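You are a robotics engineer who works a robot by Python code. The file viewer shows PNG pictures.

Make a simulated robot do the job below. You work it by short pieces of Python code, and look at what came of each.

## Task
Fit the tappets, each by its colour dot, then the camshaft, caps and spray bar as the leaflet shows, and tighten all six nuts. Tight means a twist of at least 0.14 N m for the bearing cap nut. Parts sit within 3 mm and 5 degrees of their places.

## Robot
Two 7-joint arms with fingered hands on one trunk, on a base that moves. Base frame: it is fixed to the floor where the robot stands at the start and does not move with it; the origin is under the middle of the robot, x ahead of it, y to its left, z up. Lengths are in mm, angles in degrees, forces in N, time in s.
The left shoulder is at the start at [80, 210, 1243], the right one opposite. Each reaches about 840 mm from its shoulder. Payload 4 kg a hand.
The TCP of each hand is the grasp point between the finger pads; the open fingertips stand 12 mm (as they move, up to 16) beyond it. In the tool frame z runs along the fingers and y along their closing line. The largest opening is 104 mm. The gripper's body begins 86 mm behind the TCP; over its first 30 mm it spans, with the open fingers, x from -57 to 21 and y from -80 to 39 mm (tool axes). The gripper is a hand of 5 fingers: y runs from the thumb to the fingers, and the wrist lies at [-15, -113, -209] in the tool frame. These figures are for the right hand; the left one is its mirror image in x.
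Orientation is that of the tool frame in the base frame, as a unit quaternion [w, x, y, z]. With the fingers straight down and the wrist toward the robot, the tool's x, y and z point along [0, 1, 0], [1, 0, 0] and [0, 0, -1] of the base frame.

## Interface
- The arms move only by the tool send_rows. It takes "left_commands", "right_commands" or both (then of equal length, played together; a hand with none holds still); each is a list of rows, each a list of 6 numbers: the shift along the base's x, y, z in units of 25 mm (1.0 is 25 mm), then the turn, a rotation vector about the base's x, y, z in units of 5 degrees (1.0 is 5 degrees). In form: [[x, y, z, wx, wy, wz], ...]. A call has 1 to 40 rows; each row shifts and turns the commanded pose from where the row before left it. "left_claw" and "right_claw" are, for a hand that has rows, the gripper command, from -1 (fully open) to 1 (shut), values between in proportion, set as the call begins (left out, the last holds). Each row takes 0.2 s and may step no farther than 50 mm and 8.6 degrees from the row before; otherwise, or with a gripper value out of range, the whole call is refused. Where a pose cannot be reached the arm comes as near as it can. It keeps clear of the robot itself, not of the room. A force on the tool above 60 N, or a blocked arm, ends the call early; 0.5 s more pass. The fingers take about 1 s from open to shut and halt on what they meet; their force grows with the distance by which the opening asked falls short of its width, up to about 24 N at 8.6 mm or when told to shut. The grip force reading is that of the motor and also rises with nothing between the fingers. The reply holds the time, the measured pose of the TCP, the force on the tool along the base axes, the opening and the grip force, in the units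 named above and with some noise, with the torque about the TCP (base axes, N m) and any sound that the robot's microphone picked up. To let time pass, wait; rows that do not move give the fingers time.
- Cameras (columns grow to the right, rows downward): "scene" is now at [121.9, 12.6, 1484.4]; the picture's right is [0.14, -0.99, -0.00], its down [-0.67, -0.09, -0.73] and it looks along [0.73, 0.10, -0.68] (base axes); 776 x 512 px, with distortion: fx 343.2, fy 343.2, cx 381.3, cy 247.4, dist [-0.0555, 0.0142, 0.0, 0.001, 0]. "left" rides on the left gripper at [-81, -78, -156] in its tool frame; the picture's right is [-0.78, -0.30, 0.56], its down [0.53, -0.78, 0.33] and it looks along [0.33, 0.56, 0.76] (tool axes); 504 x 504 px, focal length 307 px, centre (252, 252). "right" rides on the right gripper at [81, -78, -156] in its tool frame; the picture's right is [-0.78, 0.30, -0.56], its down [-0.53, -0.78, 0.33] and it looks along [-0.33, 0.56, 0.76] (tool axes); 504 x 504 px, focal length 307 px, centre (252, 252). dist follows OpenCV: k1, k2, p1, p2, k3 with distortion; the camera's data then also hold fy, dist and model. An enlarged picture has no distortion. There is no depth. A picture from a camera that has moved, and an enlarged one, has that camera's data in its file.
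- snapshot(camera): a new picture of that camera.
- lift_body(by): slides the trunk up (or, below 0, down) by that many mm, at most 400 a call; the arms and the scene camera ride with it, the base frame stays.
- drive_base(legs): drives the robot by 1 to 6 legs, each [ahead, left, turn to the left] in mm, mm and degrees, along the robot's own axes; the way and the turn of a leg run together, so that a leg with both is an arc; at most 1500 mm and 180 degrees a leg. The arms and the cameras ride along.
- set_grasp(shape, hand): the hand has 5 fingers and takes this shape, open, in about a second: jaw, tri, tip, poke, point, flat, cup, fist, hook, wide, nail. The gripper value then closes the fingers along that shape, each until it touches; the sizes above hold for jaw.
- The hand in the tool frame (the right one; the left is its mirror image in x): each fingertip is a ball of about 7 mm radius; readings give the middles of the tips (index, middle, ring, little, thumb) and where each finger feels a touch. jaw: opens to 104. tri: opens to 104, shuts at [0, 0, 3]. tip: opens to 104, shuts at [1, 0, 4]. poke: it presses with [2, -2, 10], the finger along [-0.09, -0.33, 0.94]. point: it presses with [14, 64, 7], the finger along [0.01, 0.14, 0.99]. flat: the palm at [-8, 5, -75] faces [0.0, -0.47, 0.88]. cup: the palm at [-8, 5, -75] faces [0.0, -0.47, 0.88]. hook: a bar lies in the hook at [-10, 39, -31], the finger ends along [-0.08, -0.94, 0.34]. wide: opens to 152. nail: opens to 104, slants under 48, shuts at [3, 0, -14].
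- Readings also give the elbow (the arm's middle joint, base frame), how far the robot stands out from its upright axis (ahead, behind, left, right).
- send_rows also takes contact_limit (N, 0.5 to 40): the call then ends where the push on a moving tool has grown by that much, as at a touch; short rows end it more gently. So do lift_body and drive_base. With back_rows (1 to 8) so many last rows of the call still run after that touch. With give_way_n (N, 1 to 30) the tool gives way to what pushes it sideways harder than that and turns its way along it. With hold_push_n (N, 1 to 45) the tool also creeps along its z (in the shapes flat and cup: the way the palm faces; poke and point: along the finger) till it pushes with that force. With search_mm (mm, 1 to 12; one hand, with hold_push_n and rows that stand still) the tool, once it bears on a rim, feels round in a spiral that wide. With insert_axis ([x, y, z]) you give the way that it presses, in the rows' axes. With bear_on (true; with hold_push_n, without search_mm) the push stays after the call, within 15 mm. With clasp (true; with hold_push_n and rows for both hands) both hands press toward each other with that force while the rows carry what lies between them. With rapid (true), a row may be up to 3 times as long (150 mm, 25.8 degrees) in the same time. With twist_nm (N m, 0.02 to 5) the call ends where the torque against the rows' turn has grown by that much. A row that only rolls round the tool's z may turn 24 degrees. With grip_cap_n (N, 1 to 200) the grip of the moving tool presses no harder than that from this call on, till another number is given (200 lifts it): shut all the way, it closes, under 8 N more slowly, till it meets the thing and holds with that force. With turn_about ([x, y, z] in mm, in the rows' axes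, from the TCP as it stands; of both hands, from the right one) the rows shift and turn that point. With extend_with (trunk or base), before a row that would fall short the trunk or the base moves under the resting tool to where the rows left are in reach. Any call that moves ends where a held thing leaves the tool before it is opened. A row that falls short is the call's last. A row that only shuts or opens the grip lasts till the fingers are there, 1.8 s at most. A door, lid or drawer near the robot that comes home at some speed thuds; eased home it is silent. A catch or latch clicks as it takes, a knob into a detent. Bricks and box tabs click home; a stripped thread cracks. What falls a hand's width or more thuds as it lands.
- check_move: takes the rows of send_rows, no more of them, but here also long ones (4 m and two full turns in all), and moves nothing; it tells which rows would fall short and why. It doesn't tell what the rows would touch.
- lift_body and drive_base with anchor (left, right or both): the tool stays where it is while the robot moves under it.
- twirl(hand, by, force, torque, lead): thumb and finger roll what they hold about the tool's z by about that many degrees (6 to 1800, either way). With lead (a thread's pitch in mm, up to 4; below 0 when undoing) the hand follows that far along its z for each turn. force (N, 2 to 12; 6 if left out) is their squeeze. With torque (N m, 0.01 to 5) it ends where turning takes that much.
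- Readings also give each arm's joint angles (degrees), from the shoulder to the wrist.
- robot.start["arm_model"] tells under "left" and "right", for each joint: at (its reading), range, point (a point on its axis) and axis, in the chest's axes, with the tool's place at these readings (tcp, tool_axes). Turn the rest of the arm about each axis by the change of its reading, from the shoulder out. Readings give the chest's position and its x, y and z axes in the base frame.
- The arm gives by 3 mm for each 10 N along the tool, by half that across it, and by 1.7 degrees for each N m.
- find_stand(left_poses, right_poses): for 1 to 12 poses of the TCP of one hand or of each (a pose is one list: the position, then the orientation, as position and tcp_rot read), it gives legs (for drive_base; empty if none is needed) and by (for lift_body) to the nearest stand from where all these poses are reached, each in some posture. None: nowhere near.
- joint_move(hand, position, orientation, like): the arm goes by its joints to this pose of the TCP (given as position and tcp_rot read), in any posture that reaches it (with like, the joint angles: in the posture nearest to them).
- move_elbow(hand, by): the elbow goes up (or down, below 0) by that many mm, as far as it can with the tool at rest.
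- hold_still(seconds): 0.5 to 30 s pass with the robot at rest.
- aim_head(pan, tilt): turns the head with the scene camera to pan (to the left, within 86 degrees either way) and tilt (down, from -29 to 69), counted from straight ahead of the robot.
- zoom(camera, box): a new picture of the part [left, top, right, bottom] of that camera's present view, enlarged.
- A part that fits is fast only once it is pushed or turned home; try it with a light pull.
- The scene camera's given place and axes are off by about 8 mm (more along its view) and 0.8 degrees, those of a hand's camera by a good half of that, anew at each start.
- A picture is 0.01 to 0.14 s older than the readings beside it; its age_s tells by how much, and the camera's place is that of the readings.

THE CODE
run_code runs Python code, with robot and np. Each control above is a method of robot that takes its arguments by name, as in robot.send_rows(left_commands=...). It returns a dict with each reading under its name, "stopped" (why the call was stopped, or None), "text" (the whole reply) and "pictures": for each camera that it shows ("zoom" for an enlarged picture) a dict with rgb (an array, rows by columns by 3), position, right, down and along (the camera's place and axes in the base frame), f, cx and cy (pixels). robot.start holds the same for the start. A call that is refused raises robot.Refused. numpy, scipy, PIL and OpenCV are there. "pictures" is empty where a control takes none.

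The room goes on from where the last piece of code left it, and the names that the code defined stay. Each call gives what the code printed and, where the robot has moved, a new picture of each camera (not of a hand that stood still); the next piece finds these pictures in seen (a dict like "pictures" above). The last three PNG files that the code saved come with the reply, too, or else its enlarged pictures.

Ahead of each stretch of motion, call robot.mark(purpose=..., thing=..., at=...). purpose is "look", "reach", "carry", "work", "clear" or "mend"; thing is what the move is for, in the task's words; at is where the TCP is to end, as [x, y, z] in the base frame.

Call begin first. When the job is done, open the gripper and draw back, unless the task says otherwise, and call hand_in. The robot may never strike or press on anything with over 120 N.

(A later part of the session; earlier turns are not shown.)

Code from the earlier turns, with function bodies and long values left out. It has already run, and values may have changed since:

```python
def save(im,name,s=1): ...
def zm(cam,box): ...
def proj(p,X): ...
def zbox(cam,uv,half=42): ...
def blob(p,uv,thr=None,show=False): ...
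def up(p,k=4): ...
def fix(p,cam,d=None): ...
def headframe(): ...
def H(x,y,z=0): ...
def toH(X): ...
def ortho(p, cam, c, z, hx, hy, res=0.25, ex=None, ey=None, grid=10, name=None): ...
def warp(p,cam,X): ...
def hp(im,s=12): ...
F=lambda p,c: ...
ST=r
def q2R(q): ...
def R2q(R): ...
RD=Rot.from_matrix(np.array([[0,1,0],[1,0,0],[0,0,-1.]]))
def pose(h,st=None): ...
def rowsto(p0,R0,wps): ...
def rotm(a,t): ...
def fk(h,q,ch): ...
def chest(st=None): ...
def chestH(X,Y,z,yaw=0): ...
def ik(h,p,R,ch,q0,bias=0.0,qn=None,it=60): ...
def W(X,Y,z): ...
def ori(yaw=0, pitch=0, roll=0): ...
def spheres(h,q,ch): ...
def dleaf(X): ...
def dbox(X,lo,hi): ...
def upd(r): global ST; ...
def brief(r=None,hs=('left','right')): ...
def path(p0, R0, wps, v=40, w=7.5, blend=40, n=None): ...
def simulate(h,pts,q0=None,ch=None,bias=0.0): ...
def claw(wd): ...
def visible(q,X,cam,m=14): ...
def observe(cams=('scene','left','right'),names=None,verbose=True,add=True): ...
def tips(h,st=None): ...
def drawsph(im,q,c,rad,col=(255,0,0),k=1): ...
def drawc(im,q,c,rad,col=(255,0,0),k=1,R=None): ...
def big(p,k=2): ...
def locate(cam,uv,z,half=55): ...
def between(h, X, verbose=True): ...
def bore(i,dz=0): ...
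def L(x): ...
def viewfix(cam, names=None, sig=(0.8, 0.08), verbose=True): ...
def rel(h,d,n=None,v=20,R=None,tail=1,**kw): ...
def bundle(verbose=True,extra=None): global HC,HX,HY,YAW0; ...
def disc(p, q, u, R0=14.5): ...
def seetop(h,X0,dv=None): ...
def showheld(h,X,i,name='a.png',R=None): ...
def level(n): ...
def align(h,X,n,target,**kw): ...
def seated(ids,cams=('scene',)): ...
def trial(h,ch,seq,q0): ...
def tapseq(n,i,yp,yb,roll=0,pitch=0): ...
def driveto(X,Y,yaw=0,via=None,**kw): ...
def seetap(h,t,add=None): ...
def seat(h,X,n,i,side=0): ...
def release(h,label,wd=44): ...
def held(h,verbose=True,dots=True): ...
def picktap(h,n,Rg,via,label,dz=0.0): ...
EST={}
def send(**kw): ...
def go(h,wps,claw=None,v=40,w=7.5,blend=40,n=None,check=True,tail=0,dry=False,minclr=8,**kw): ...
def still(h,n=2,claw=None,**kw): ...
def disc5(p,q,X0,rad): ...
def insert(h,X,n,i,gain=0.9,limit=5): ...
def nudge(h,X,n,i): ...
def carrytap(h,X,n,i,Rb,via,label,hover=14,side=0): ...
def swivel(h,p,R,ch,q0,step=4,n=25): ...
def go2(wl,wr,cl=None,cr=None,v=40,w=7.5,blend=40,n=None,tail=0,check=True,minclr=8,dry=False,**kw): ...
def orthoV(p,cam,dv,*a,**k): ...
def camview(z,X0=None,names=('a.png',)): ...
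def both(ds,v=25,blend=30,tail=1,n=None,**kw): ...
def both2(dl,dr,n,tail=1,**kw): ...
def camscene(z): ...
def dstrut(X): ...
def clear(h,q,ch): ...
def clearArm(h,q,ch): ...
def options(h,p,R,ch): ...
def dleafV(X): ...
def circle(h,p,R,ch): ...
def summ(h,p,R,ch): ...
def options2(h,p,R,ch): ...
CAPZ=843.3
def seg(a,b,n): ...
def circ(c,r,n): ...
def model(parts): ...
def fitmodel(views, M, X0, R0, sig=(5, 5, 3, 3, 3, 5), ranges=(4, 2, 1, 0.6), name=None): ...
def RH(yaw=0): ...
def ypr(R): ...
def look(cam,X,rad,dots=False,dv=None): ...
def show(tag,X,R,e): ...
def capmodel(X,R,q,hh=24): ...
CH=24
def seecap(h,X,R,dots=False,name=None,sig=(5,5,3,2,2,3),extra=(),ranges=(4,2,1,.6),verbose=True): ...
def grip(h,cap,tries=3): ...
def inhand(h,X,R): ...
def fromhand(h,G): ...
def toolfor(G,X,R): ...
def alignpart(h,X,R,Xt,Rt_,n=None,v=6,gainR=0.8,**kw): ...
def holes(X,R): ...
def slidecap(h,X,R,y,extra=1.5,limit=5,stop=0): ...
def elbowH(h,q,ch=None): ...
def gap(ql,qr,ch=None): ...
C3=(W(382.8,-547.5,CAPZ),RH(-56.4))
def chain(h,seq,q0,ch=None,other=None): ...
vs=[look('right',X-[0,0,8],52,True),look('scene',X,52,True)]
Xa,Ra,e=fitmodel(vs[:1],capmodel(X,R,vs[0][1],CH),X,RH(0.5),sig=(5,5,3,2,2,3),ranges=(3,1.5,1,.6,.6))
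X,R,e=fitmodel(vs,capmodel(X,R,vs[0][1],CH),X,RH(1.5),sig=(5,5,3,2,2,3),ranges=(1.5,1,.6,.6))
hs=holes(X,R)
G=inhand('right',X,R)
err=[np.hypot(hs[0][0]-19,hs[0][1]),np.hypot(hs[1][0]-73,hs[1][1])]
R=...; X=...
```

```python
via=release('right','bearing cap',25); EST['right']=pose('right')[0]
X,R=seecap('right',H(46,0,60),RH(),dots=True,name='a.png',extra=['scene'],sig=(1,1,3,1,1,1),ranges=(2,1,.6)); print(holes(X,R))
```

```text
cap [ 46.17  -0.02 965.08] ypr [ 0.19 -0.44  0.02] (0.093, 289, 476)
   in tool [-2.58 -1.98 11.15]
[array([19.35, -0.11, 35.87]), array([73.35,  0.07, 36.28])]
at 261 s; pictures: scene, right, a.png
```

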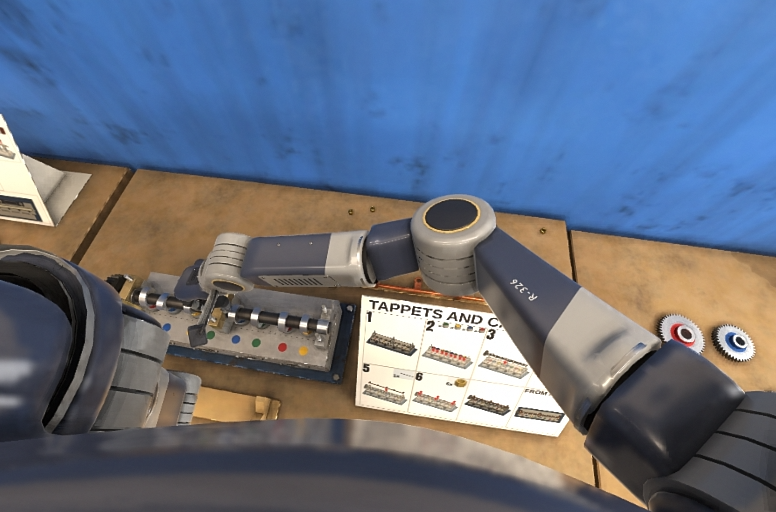

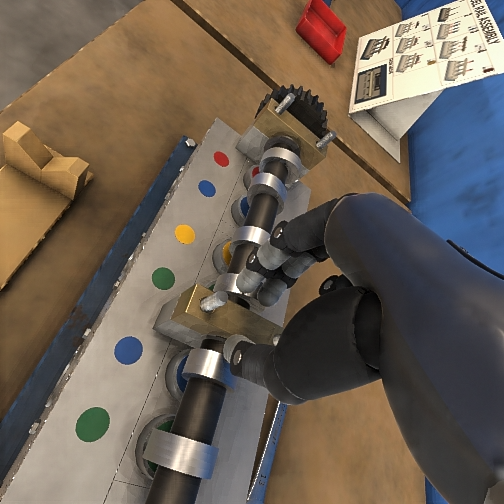

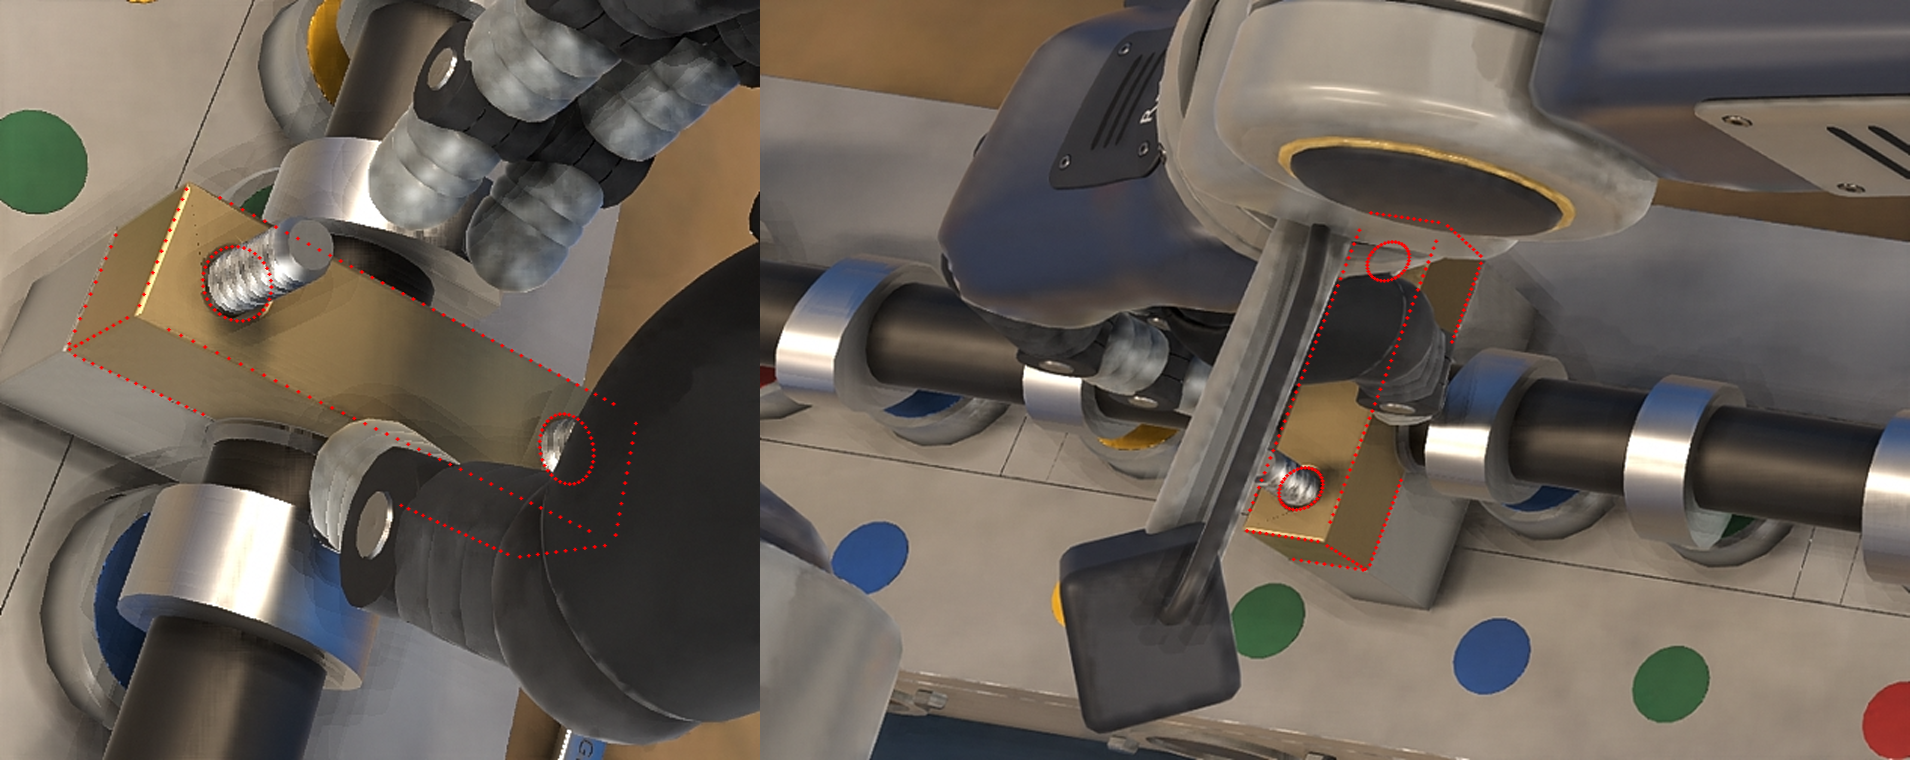

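```python
import inspect
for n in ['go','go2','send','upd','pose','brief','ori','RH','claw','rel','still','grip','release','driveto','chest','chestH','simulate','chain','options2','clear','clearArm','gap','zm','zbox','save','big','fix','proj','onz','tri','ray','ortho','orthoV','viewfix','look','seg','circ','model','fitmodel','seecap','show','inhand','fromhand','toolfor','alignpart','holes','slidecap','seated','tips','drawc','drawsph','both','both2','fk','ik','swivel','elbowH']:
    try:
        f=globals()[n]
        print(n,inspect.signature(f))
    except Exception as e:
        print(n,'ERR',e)
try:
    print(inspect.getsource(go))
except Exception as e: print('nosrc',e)
print([ (np.round(toH(p),1),np.round(ypr(R),1)) for p,R in via])
brief()
```

```text
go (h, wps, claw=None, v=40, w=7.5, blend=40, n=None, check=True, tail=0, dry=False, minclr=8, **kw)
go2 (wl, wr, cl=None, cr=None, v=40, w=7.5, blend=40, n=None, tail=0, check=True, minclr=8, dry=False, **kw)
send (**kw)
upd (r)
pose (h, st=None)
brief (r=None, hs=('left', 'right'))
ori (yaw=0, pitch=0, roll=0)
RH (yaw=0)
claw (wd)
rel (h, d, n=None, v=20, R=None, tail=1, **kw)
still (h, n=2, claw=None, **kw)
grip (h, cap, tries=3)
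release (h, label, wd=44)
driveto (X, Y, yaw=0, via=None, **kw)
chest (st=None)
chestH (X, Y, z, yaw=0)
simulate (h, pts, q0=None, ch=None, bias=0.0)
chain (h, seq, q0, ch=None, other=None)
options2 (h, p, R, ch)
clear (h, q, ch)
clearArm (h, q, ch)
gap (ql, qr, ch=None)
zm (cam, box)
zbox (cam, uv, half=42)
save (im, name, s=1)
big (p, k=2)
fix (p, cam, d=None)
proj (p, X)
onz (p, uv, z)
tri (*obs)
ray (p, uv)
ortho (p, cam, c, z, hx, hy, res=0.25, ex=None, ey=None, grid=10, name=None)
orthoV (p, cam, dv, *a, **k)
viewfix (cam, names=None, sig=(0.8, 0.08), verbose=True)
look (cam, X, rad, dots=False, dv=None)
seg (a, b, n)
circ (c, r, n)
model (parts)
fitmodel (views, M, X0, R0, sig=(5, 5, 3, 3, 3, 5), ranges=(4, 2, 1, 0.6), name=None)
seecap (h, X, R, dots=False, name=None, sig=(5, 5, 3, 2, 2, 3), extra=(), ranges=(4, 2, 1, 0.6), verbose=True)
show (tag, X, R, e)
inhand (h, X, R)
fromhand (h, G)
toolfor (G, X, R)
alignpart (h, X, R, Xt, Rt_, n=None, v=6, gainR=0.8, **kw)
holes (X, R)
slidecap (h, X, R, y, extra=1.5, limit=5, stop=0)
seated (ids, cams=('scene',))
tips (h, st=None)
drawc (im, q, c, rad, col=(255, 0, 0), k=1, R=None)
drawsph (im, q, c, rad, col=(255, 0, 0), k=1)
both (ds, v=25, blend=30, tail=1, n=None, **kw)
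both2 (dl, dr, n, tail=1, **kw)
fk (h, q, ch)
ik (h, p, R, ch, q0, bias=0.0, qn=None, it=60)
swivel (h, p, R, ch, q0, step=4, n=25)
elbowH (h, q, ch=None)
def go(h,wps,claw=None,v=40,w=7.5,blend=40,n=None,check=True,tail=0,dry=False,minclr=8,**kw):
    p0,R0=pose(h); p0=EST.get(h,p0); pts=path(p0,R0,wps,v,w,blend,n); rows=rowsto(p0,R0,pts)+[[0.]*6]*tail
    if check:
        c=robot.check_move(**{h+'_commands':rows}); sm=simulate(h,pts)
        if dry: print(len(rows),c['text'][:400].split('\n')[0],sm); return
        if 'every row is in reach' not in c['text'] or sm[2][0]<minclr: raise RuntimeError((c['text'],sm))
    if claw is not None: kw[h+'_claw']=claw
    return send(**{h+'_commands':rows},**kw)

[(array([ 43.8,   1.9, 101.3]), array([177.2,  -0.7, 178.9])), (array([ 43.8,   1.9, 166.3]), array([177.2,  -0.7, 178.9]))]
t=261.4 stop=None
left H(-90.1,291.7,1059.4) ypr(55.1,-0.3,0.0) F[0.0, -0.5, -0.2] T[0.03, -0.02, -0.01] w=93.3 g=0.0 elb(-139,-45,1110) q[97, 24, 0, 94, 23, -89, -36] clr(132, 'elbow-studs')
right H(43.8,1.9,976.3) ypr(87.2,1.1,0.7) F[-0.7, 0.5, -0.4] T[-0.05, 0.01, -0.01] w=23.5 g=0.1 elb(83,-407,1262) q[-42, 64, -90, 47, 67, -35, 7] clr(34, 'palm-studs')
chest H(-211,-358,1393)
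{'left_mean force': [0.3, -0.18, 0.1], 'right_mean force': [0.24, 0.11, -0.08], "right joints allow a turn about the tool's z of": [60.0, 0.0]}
at 261 s; pictures: none, as the robot has not moved
```

```python
s=robot.snapshot(camera='scene')['pictures']['scene']; save(s['rgb'],'s.png',1.6)
pp,R=pose('right')
seq=[('lift',[(pp+[0,0,30],R),(W(46,0,1035),ori(90))]),('m1',[(W(230,-200,1040),ori(50))]),('m2',[(W(350,-500,1020),ori(-30))]),('above',[(C3[0]+[0,0,80],ori(-56.4))]),('hover',[(C3[0]+[0,0,35],ori(-56.4))]),('grip',[(C3[0]+[0,0,-4],ori(-56.4))]),
('up',[(C3[0]+[0,0,100],ori(-56.4))]),('c1',[(W(300,-350,1050),ori(-30))]),('c2',[(W(180,-190,1050),ori(-10))]),('c3',[(W(46,-208,1035),ori(0))]),('seat',[(W(46,-208,961),ori(0))])]
chain('right',seq,ST['right_joint angles'],other=ST['left_joint angles'])
print(toH(C3[0]),ypr(C3[1]))
```

```text
lift [-39, 71, -88, 54, 70, -43, 5] 0.1 (45, 'palm-studs', 0) arm 136 [ 100. -409. 1294.] (22, 'upper', 'cam')
m1 [0, 69, -95, 80, 46, -52, 42] 0.0 (95, 'palm-studs', 0) arm 118 [ 145. -593. 1286.] (199, 'upper', 'cam')
m2 [28, 61, -92, 82, 25, -83, 89] 0.0 (78, 'fing-wall', 12) arm 96 [  86. -713. 1247.] (310, 'upper', 'upper')
above [15, 55, -87, 51, 22, -78, 106] 0.0 (41, 'cam-wall', 5) arm 42 [  96. -655. 1219.] (310, 'upper', 'upper')
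hover [10, 52, -87, 41, 22, -71, 107] 0.0 (41, 'cam-wall', 0) arm 45 [  93. -633. 1207.] (310, 'upper', 'upper')
grip [4, 50, -86, 29, 23, -63, 108] 0.1 (41, 'cam-wall', 0) arm 44 [  92. -608. 1198.] (310, 'upper', 'upper')
up [17, 57, -87, 55, 23, -81, 105] 0.0 (41, 'cam-wall', 0) arm 41 [  98. -665. 1228.] (310, 'upper', 'upper')
c1 [2, 63, -85, 78, 27, -98, 102] 0.0 (51, 'cam-wall', 0) arm 113 [ 130. -602. 1254.] (269, 'upper', 'wrist')
c2 [-24, 64, -84, 75, 28, -99, 105] 0.0 (85, 'palm-leaflet', 4) arm 104 [ 120. -481. 1259.] (102, 'upper', 'wrist')
c3 [-28, 57, -91, 93, 24, -108, 115] 0.0 (16, 'fing-leaflet', 4) arm 80 [  98. -472. 1229.] (25, 'upper', 'wrist')
seat [-28, 51, -97, 85, 19, -98, 118] 0.0 (17, 'fing-leaflet', 0) arm 54 [  83. -480. 1205.] (42, 'elbow', 'cam')
[ 382.8  -547.5   -61.71] [-56.4   0.    0. ]
at 261 s; pictures: s.png
```

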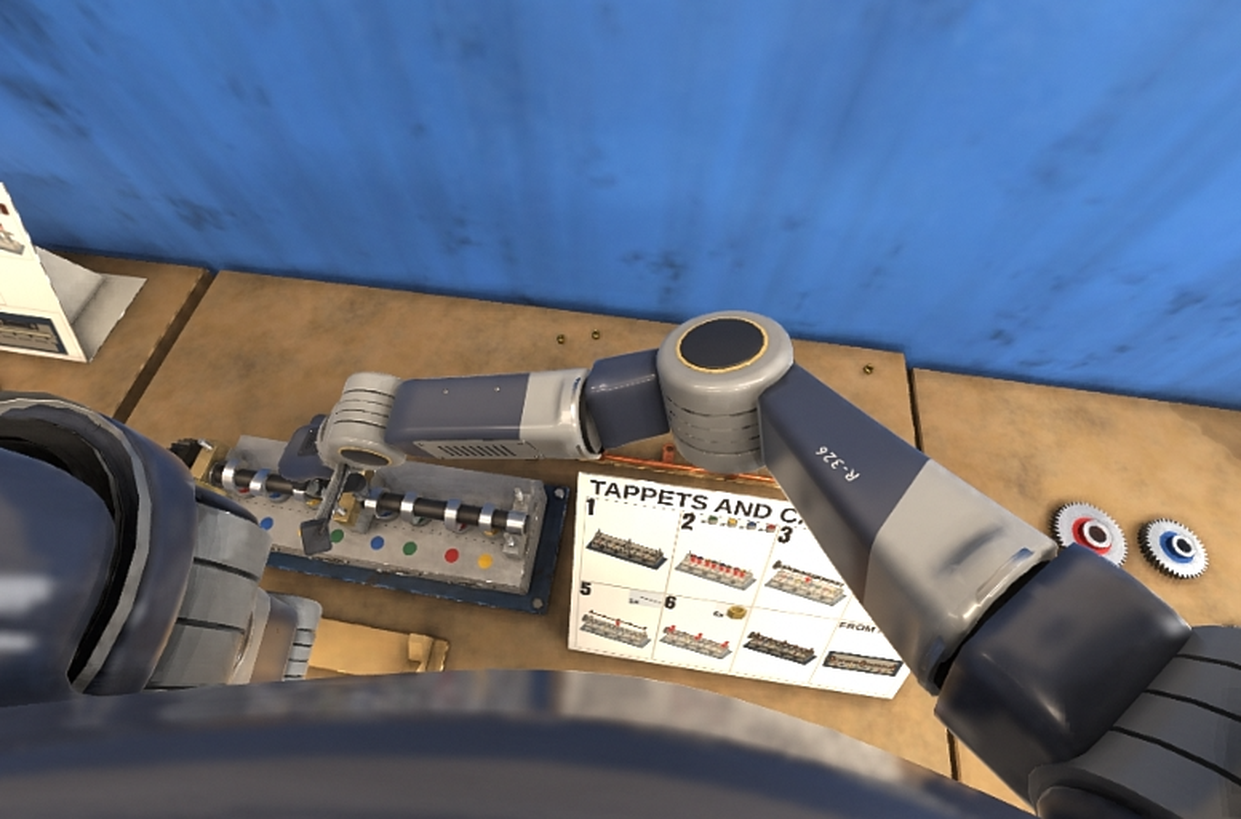

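```python
a=zm('scene',[352,350,452,416]); save(a['rgb'],'a.png',1.5)
b=zm('scene',[445,360,570,442]); save(b['rgb'],'b.png',1.5)
c=zm('scene',[0,100,120,240]); save(c['rgb'],'c.png',1.5)
```

```text
at 261 s; pictures: a.png, b.png, c.png
```

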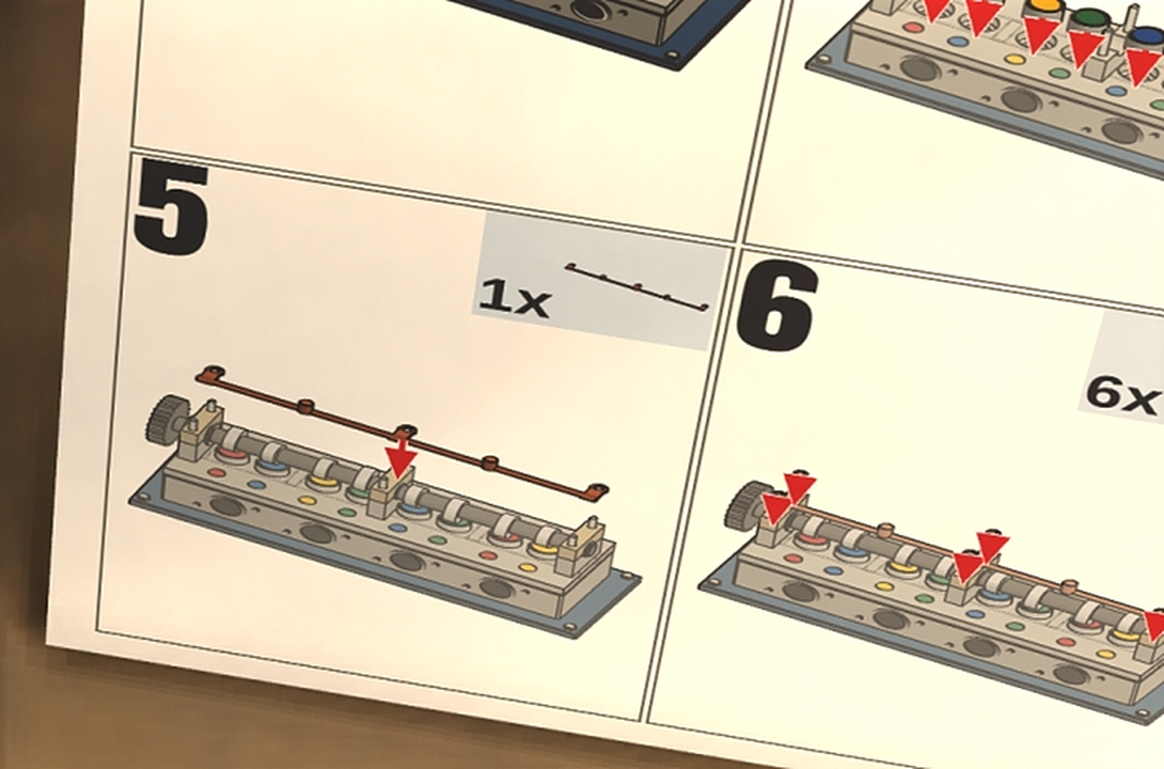

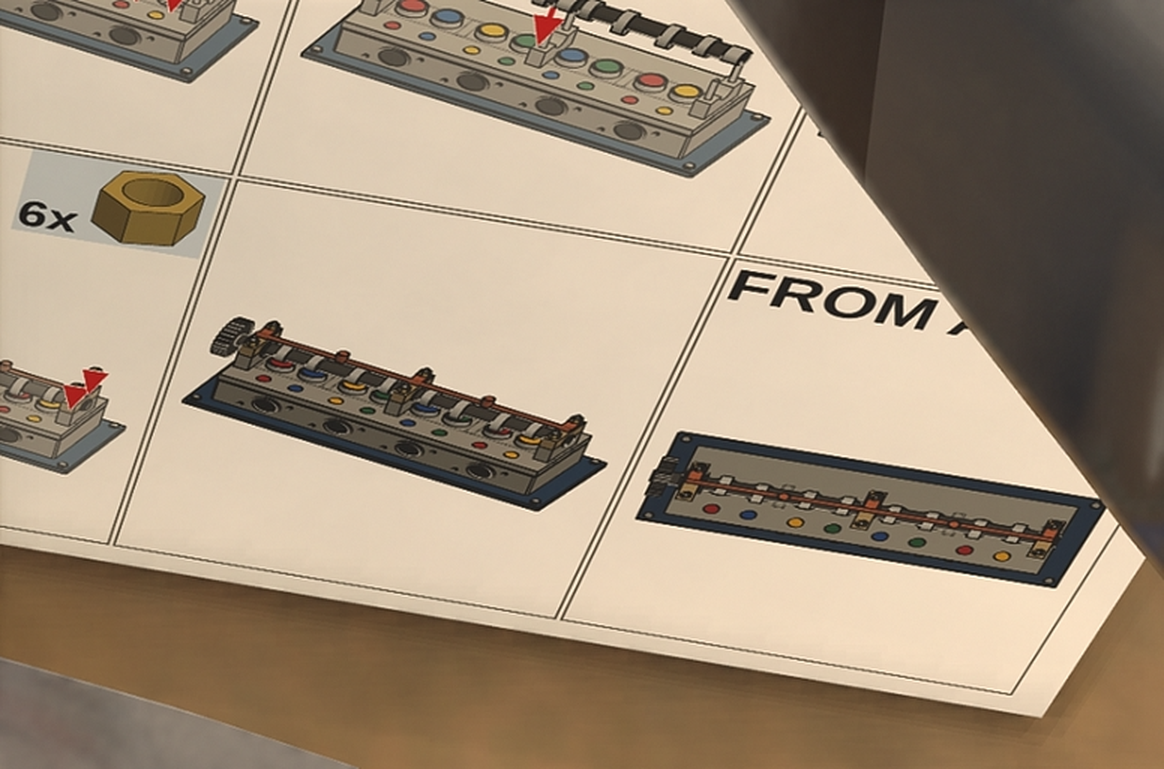

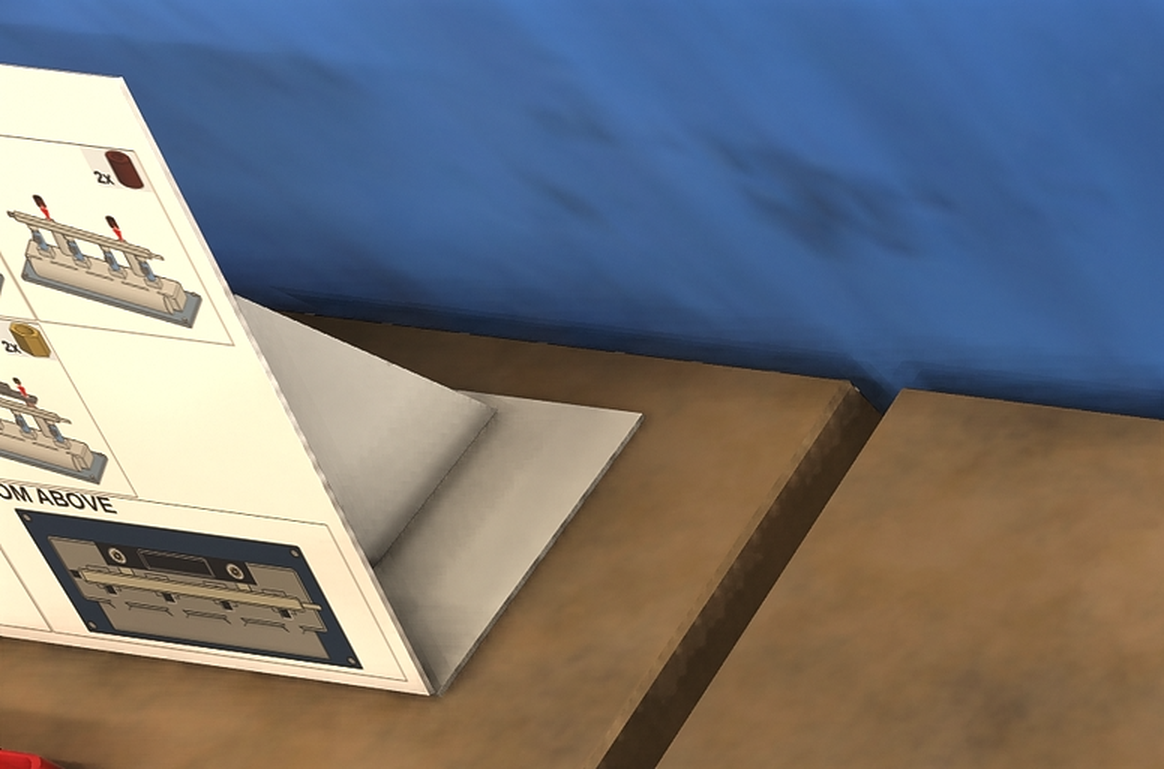

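```python
pp,R=pose('right')
go('right',[(pp+[0,0,30],R),(W(50,-4,1030),ori(87))],v=30)
tg=C3[0]+[0,0,38]
robot.mark(purpose='reach',thing='third bearing cap',at=L(C3[0]+[0,0,-4]))
go('right',[(W(230,-200,1045),ori(50)),(W(350,-480,1020),ori(-30)),(C3[0]+[0,0,95],ori(-56.4)),(tg,ori(-56.4))],claw=claw(94),v=45,tail=1)
brief(hs=['right'])
X,R=seecap('right',*C3,name='f.png',sig=(8,8,2,1,1,6),ranges=(8,4,2,1,.6))
```

```text
t=267.8 stop=None
right H(383.6,-548.5,878.1) ypr(-56.3,-0.3,-0.2) F[0.7, 0.3, 0.6] T[-0.02, -0.02, -0.02] w=92.1 g=0.1 elb(94,-631,1209) q[11, 53, -88, 41, 23, -71, 107] clr(40, 'cam-wall')
chest H(-210,-358,1392)
{"right joints allow a turn about the tool's z of": [30.0, -70.0]}
cap [ 382.22 -548.7   843.47] ypr [-55.85  -1.16  -2.17] (0.056, 216, 238)
   in tool [-1.14 -0.45 34.64]
at 268 s; pictures: scene, right, f.png
```

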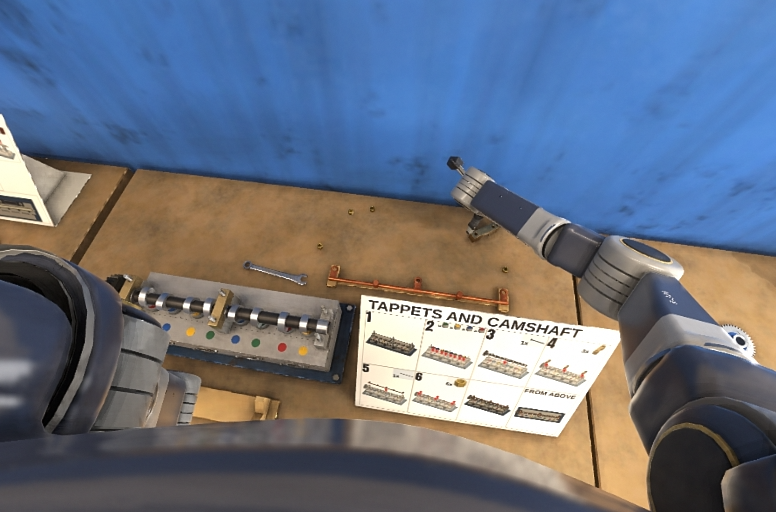

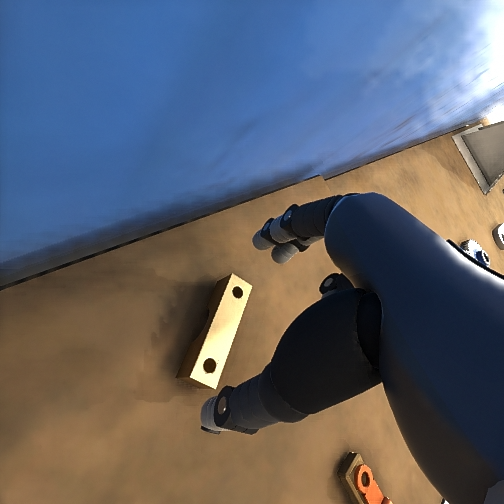

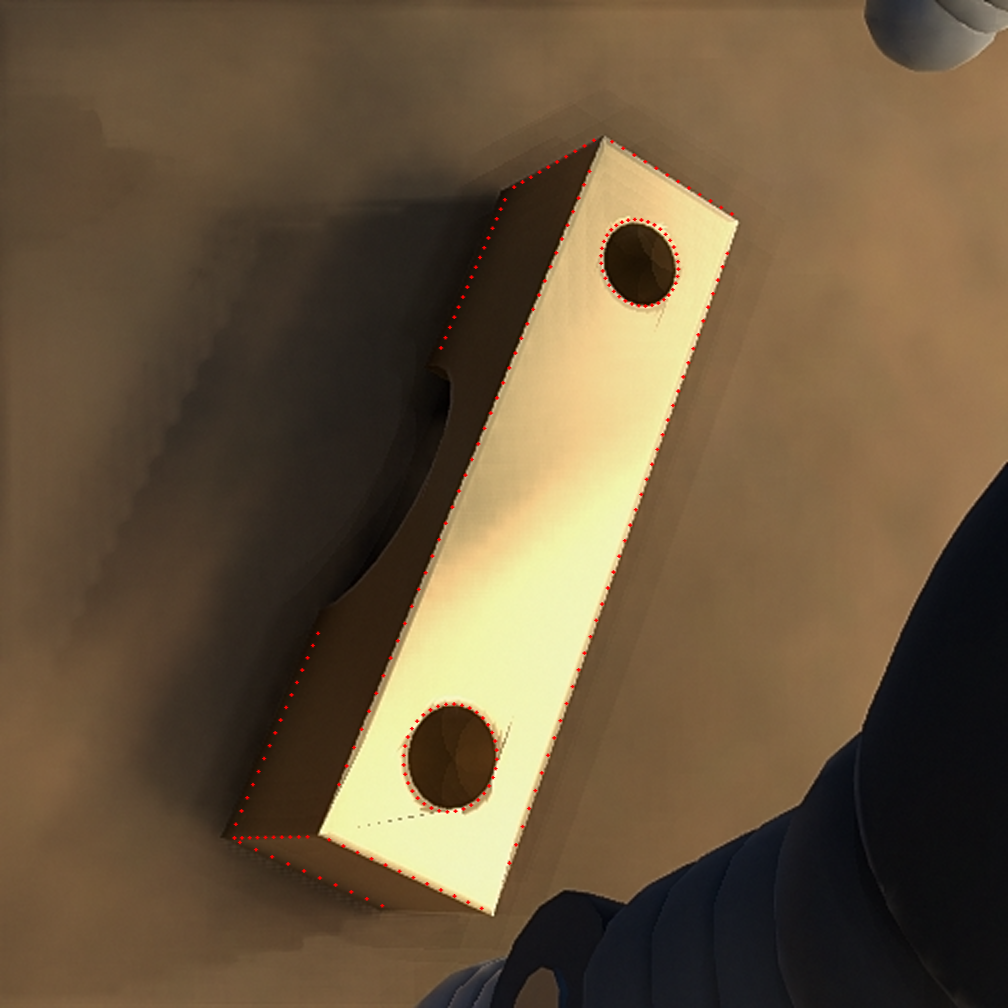

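```python
DVs=viewfix('scene')
full=robot.snapshot(camera='scene')['pictures']['scene']; qf=fix(full,'scene',DVs)
NUT0={1:(279,-128),2:(396,-187),3:(416,-245),4:(-150,-352),5:(283,-605),6:(416,-710)}
SP={}
for k,(x,y) in NUT0.items():
    p=zm('scene',zbox('scene',proj(qf,W(x,y,828)))); SP['n%d'%k]=(p,fix(p,'scene',DVs))
for k,y in enumerate((-181.7,-289.5,-389.5,-489.5,-597.5)):
    p=zm('scene',zbox('scene',proj(qf,W(205,y,836)))); SP['b%d'%k]=(p,fix(p,'scene',DVs))
C3=(X,R)
tg=X+[0,0,-4]; tg[2]=CAPZ-4
go('right',[(tg,ori(ypr(R)[0]))],v=14,tail=1,contact_limit=5)
brief(hs=['right'])
X,R=seecap('right',X,R,name='f.png')
print(ST['right_fingertips'])
```

```text
scene view [-0.22 -0.05  0.32  0.01  0.02  0.01] ['d3', 'd4', 'd5', 'd6', 'd7', 'd8']
t=269.8 stop=None
right H(383.9,-549.3,841.3) ypr(-55.9,0.3,-0.1) F[-0.2, -0.3, 0.2] T[-0.04, 0.02, 0.0] w=92.1 g=0.0 elb(97,-615,1202) q[5, 51, -89, 31, 24, -64, 109] clr(42, 'cam-wall')
chest H(-209,-359,1391)
{"right joints allow a turn about the tool's z of": [20.0, -70.0]}
cap [ 382.14 -548.49  843.78] ypr [-56.02  -0.4   -1.54] (0.075, 211, 238)
   in tool [-1.03 -1.68 -2.49]
[[8.5, 53.5, 4.6], [-9.3, 54.0, 4.2], [-26.2, -7.5, -54.5], [-36.7, -8.3, -62.3], [0.5, -55.6, 2.9]]
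at 270 s; pictures: scene, right, f.png
```

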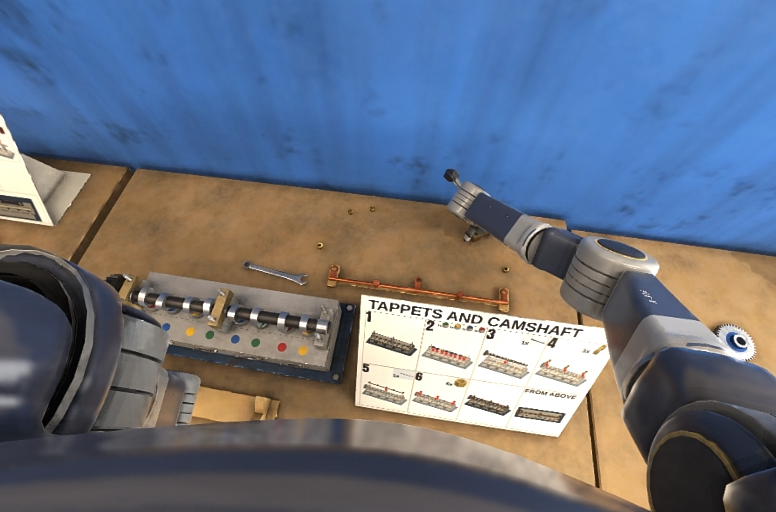

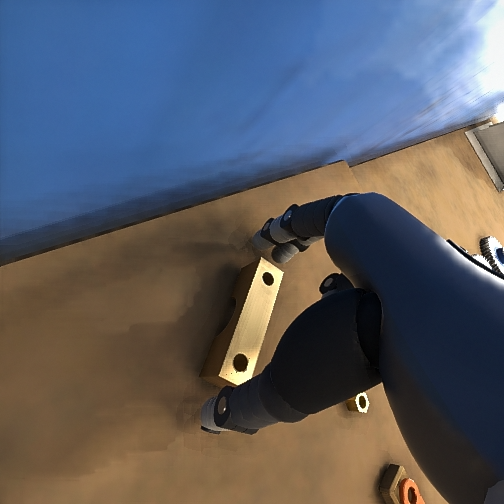

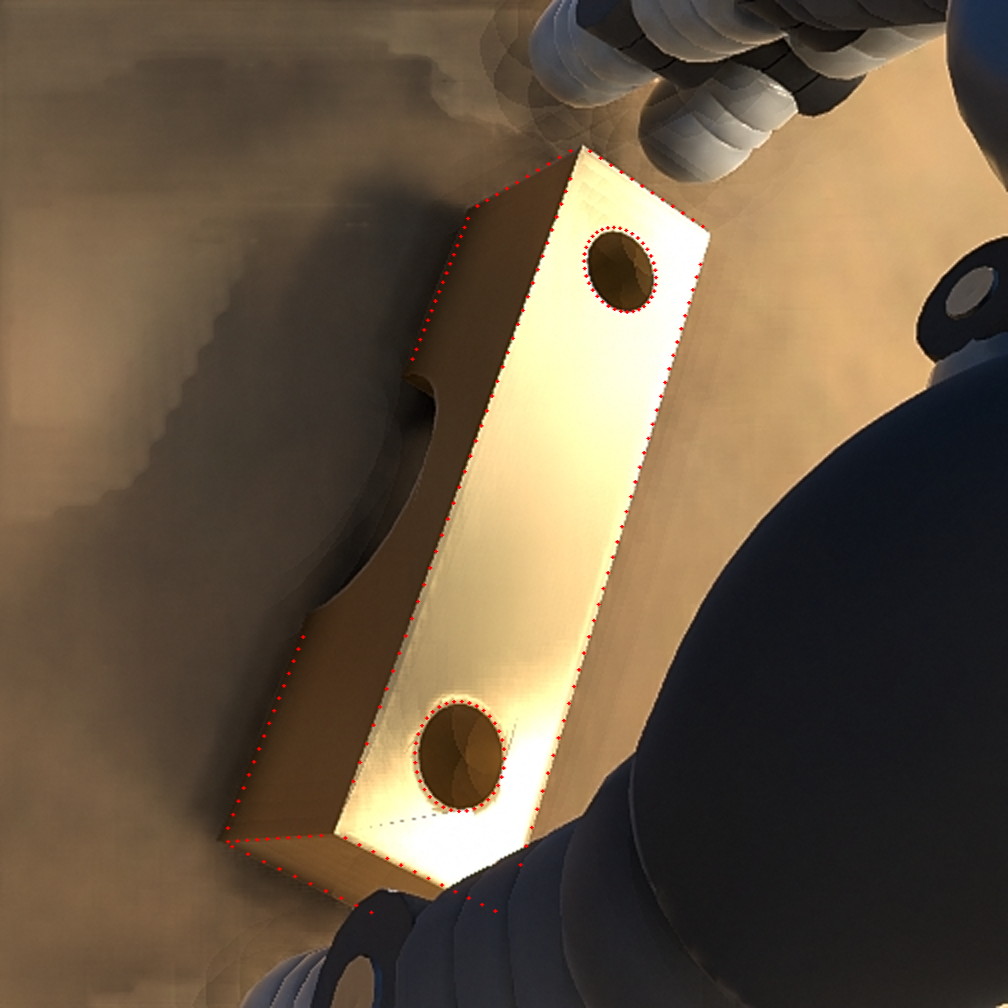

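```python
N5pic=look('right',W(283,-605,828),14)
grip('right',14)
X,R=seecap('right',X,R,name='f.png'); brief(hs=['right']); print(ST['right_fingertips'])
G=inhand('right',X,R)
tp,tR=toolfor(G,H(46,-208,79.5+24+10),RH(0)); print(toH(tp),tp[2],ypr(tR*RD.inv()))
save(N5pic[0]['rgb'],'n5.png',1.5)
```

```text
grip 13.3 70.3 [[7.7, 39.5, 4.3], [-9.0, 39.0, 4.3], None, None, [-0.3, -36.6, 2.8]]
cap [ 383.42 -550.04  844.17] ypr [-55.97   0.4   -1.52] (0.085, 198, 238)
   in tool [-0.83  0.32 -2.77]
t=271.1 stop=None
right H(383.9,-549.3,841.4) ypr(-55.8,0.3,-0.1) F[-0.1, 0.7, -0.5] T[-0.04, -0.03, 0.02] w=70.3 g=13.3 elb(97,-615,1202) q[5, 51, -89, 31, 24, -64, 109] clr(42, 'cam-wall')
chest H(-209,-359,1391)
{'left_mean force': [-0.1, 0.15, 0.02], 'right_mean force': [0.0, 0.1, 0.16], 'right_touch': [[7.7, 39.5, 4.3], [-9.0, 39.0, 4.3], None, None, [-0.3, -36.6, 2.8]], "right joints allow a turn about the tool's z of": [20.0, -70.0]}
[[8.8, 44.2, 4.2], [-8.9, 43.2, 4.8], [-25.7, -7.6, -57.6], [-35.5, -7.8, -64.0], [0.4, -43.2, 3.5]]
[  45.71 -207.1   110.75] 1015.7512906106781 [ 0.13 -0.73  1.42]
at 271 s; pictures: scene, right, f.png, n5.png
```

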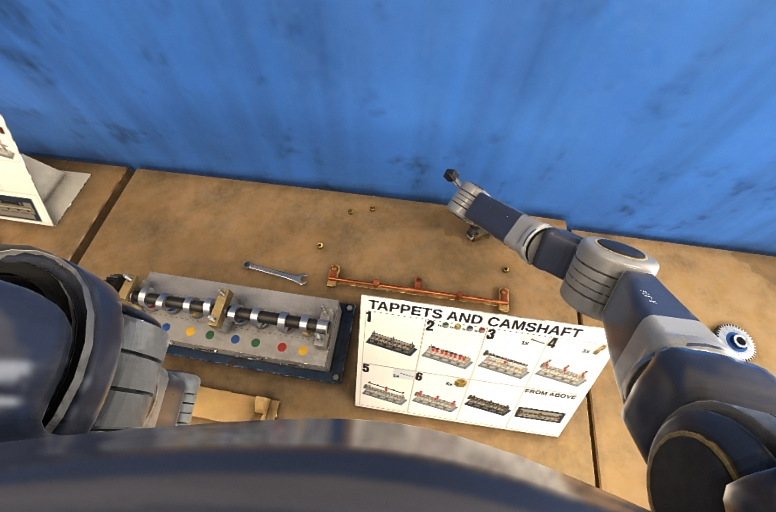

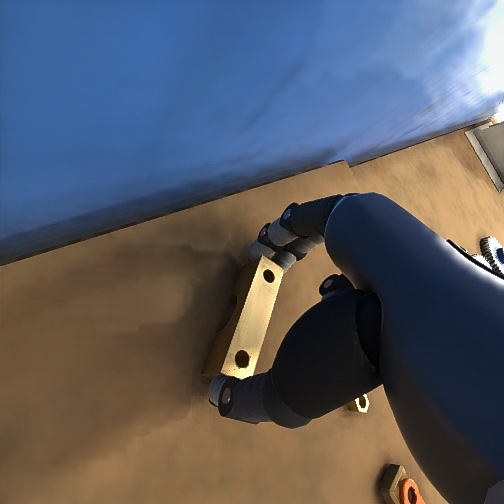

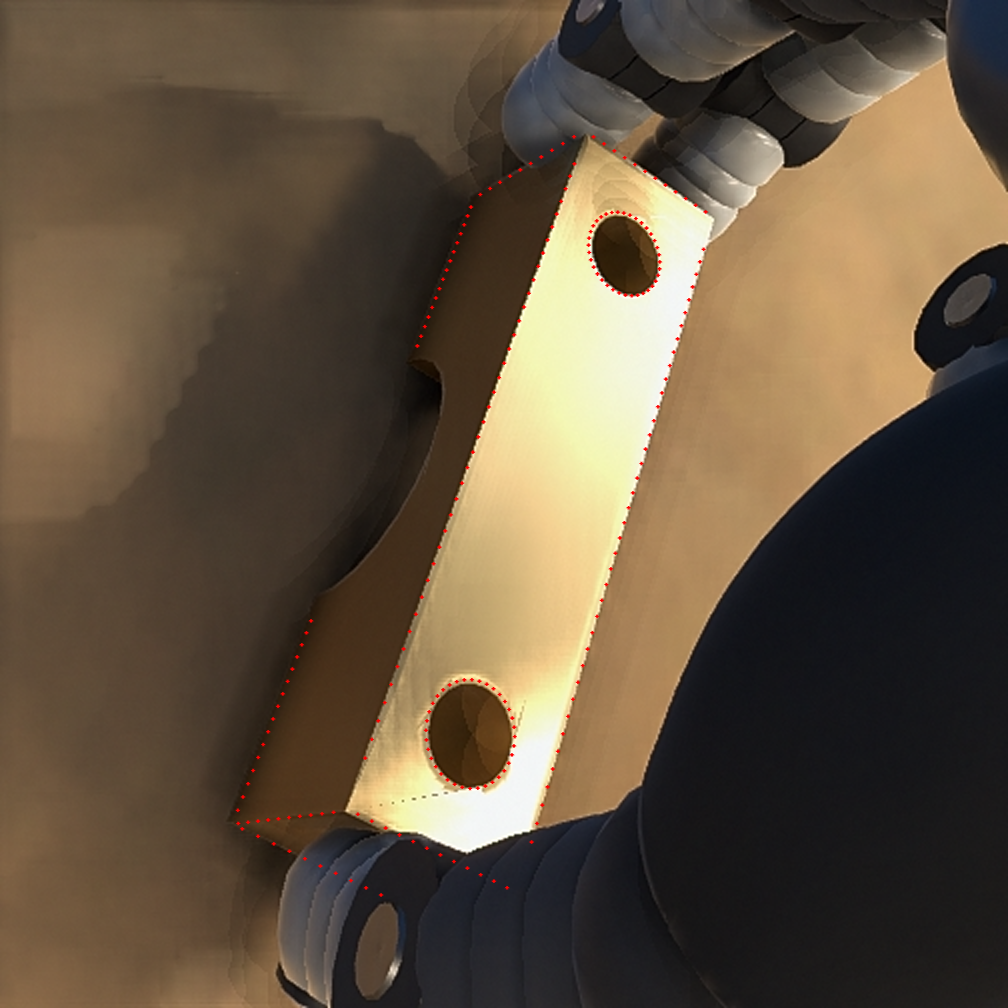

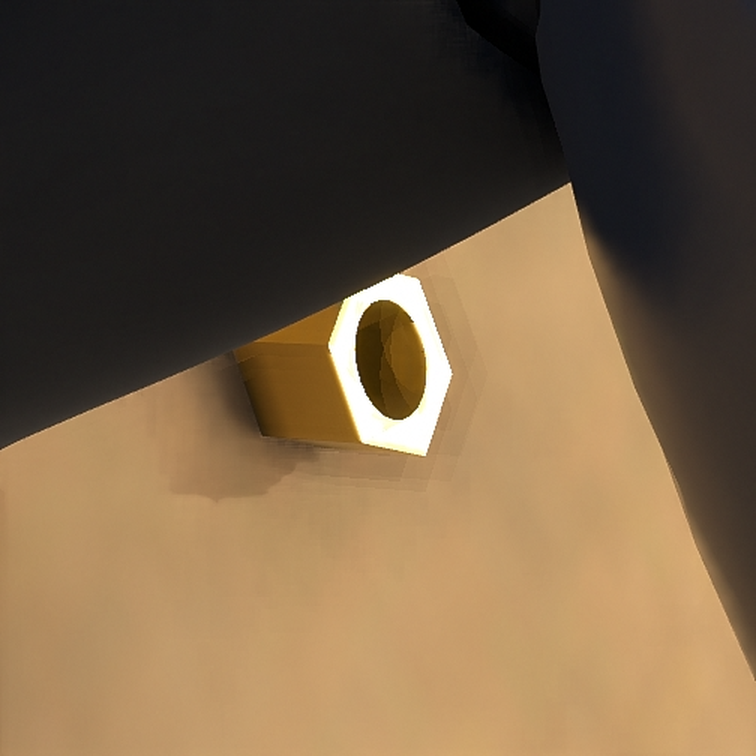

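```python
G=inhand('right',X,RH(ypr(R)[0]))
tp,tR=toolfor(G,H(46,-208,79.5+24+12),RH(0))
robot.mark(purpose='carry',thing='third bearing cap to the right tower',at=L(toolfor(G,H(46,-208,60),RH(0))[0]))
pp,Rt=pose('right')
wps=[(pp+[-3,0,90],Rt),(W(300,-350,1045),ori(-30)),(W(180,-185,1050),ori(-10)),(W(60,-195,1045),tR),(tp,tR)]
go('right',wps,dry=True)
go('right',wps,v=40,tail=1)
brief()
X,R=fromhand('right',G)
X,R=seecap('right',X,R,dots=True,name='f.png',extra=['scene']); print(look.nd,holes(X,R))
```

```text
19 every row is in reach (array([ -28.,   57.,  -94.,   92.,   24., -106.,  117.]), np.float64(0.1), (18, 'fing-leaflet', 18))
t=275.3 stop=None
left H(-90.1,291.2,1060.4) ypr(55.1,-0.3,0.0) F[0.2, 1.2, 0.4] T[-0.04, -0.01, 0.02] w=93.3 g=0.1 elb(-140,-48,1112) q[97, 24, 0, 94, 23, -89, -36] clr(131, 'elbow-studs')
right H(44.9,-205.7,1018.6) ypr(0.3,0.3,0.3) F[0.3, 0.8, 0.2] T[0.03, 0.05, 0.03] w=70.2 g=13.8 elb(97,-471,1229) q[-28, 57, -94, 92, 24, -106, 117] clr(18, 'fing-leaflet')
chest H(-210,-360,1392)
{'right_touch': [[8.6, 38.5, 4.1], [-9.7, 37.8, 4.0], None, None, [-0.1, -37.7, 3.0]], "right joints allow a turn about the tool's z of": [70.0, -100.0]}
cap [  44.98 -205.25 1022.94] ypr [-0.05  0.51  0.32] (0.091, 220, 476)
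   in tool [ 0.44  0.07 -4.33]
1 [array([  17.77, -205.09,   94.17]), array([  71.77, -205.14,   93.69])]
at 275 s; pictures: scene, right, f.png
```

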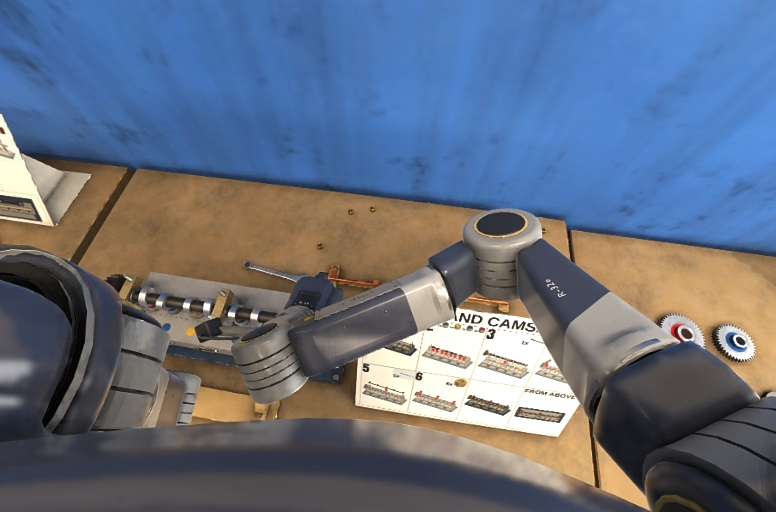

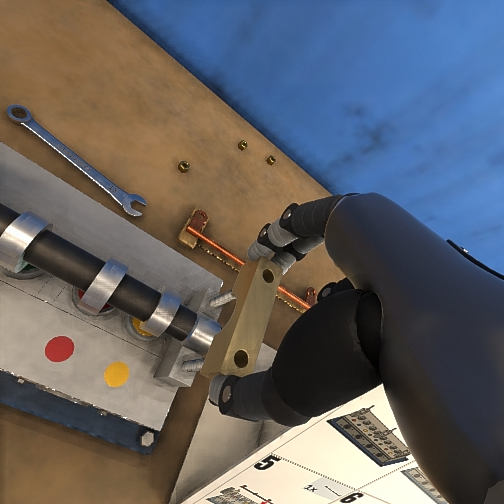

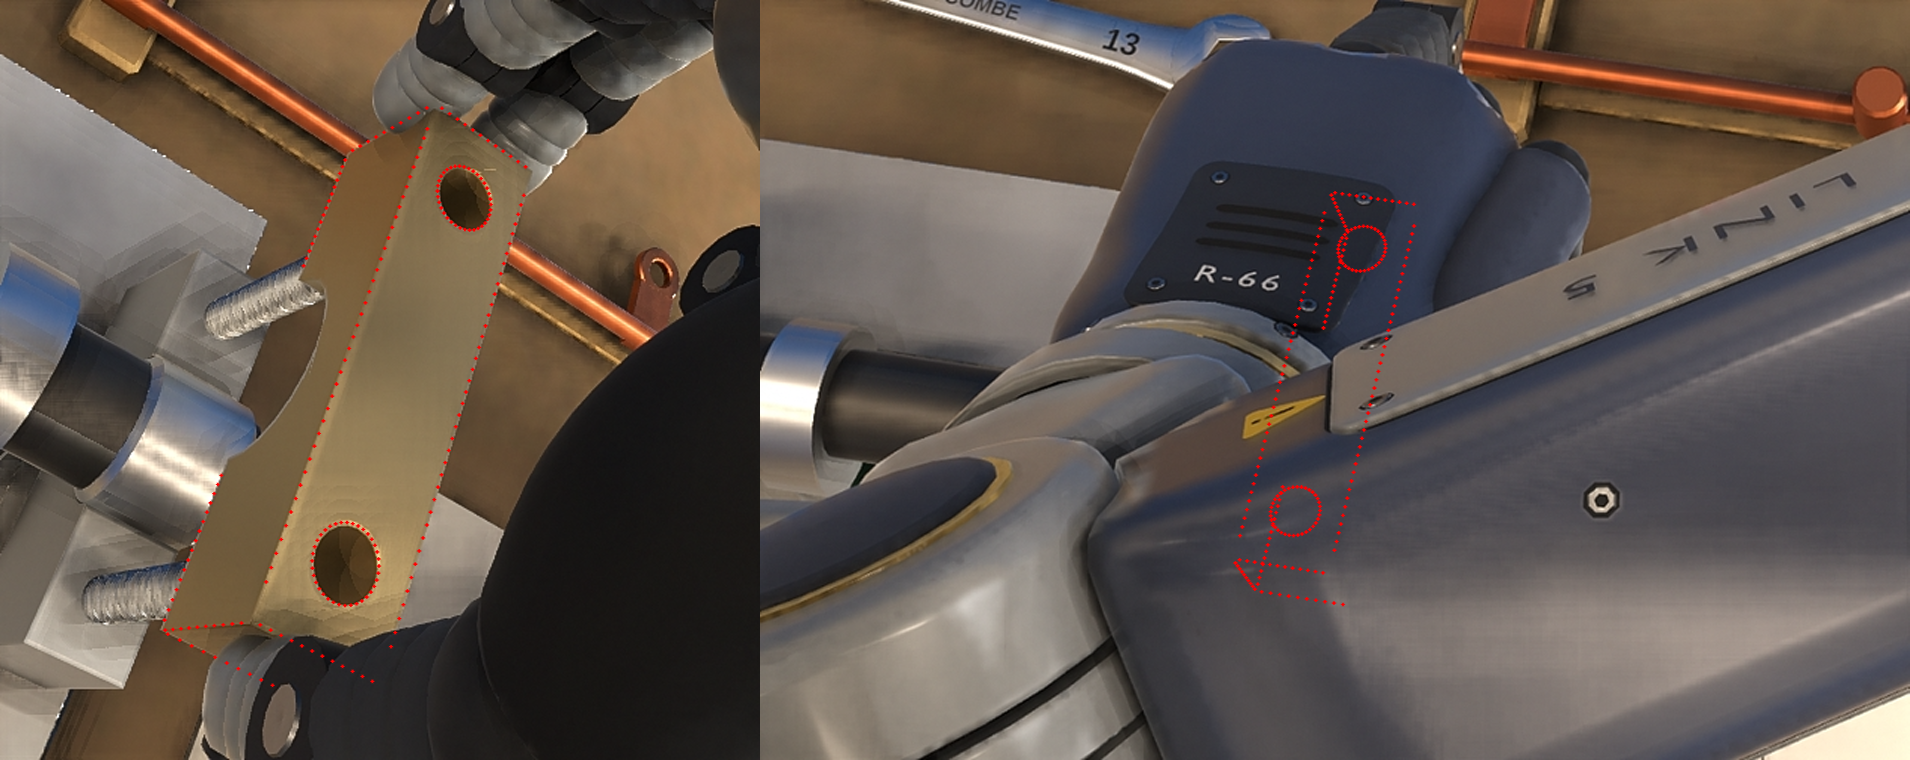

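```python
dv=viewfix('right')
p,q=look('right',X-[0,0,25],62,dv=dv)
X,R,e=fitmodel([(p,q)],capmodel(X,R,q,CH),X,R,sig=(5,5,3,2,2,3)); show('cap',X,R,e); print(holes(X,R))
im=big(p,2)
for x in (19,73):
    for zz in (36,50,65,78): drawc(im,q,H(x,-208,zz),4,(255,0,0),2)
save(im,'a.png')
NP={}
for k in (1,2,3):
    NP[k]=[look('right',W(*NUT0[k],828),14,dv=dv)]
BP=[look('right',W(205,-181.7,836),30,dv=dv)]
```

```text
right view [ 1.07 -0.45 -0.3   0.04  0.02 -0.06] ['d7', 'd8']
cap [  44.82 -205.03 1023.38] ypr [-0.21  0.76  0.26] (0.102, 190, 238)
[array([  17.5 , -204.82,   94.73]), array([  71.5 , -205.02,   94.02])]
at 275 s; pictures: a.png
```

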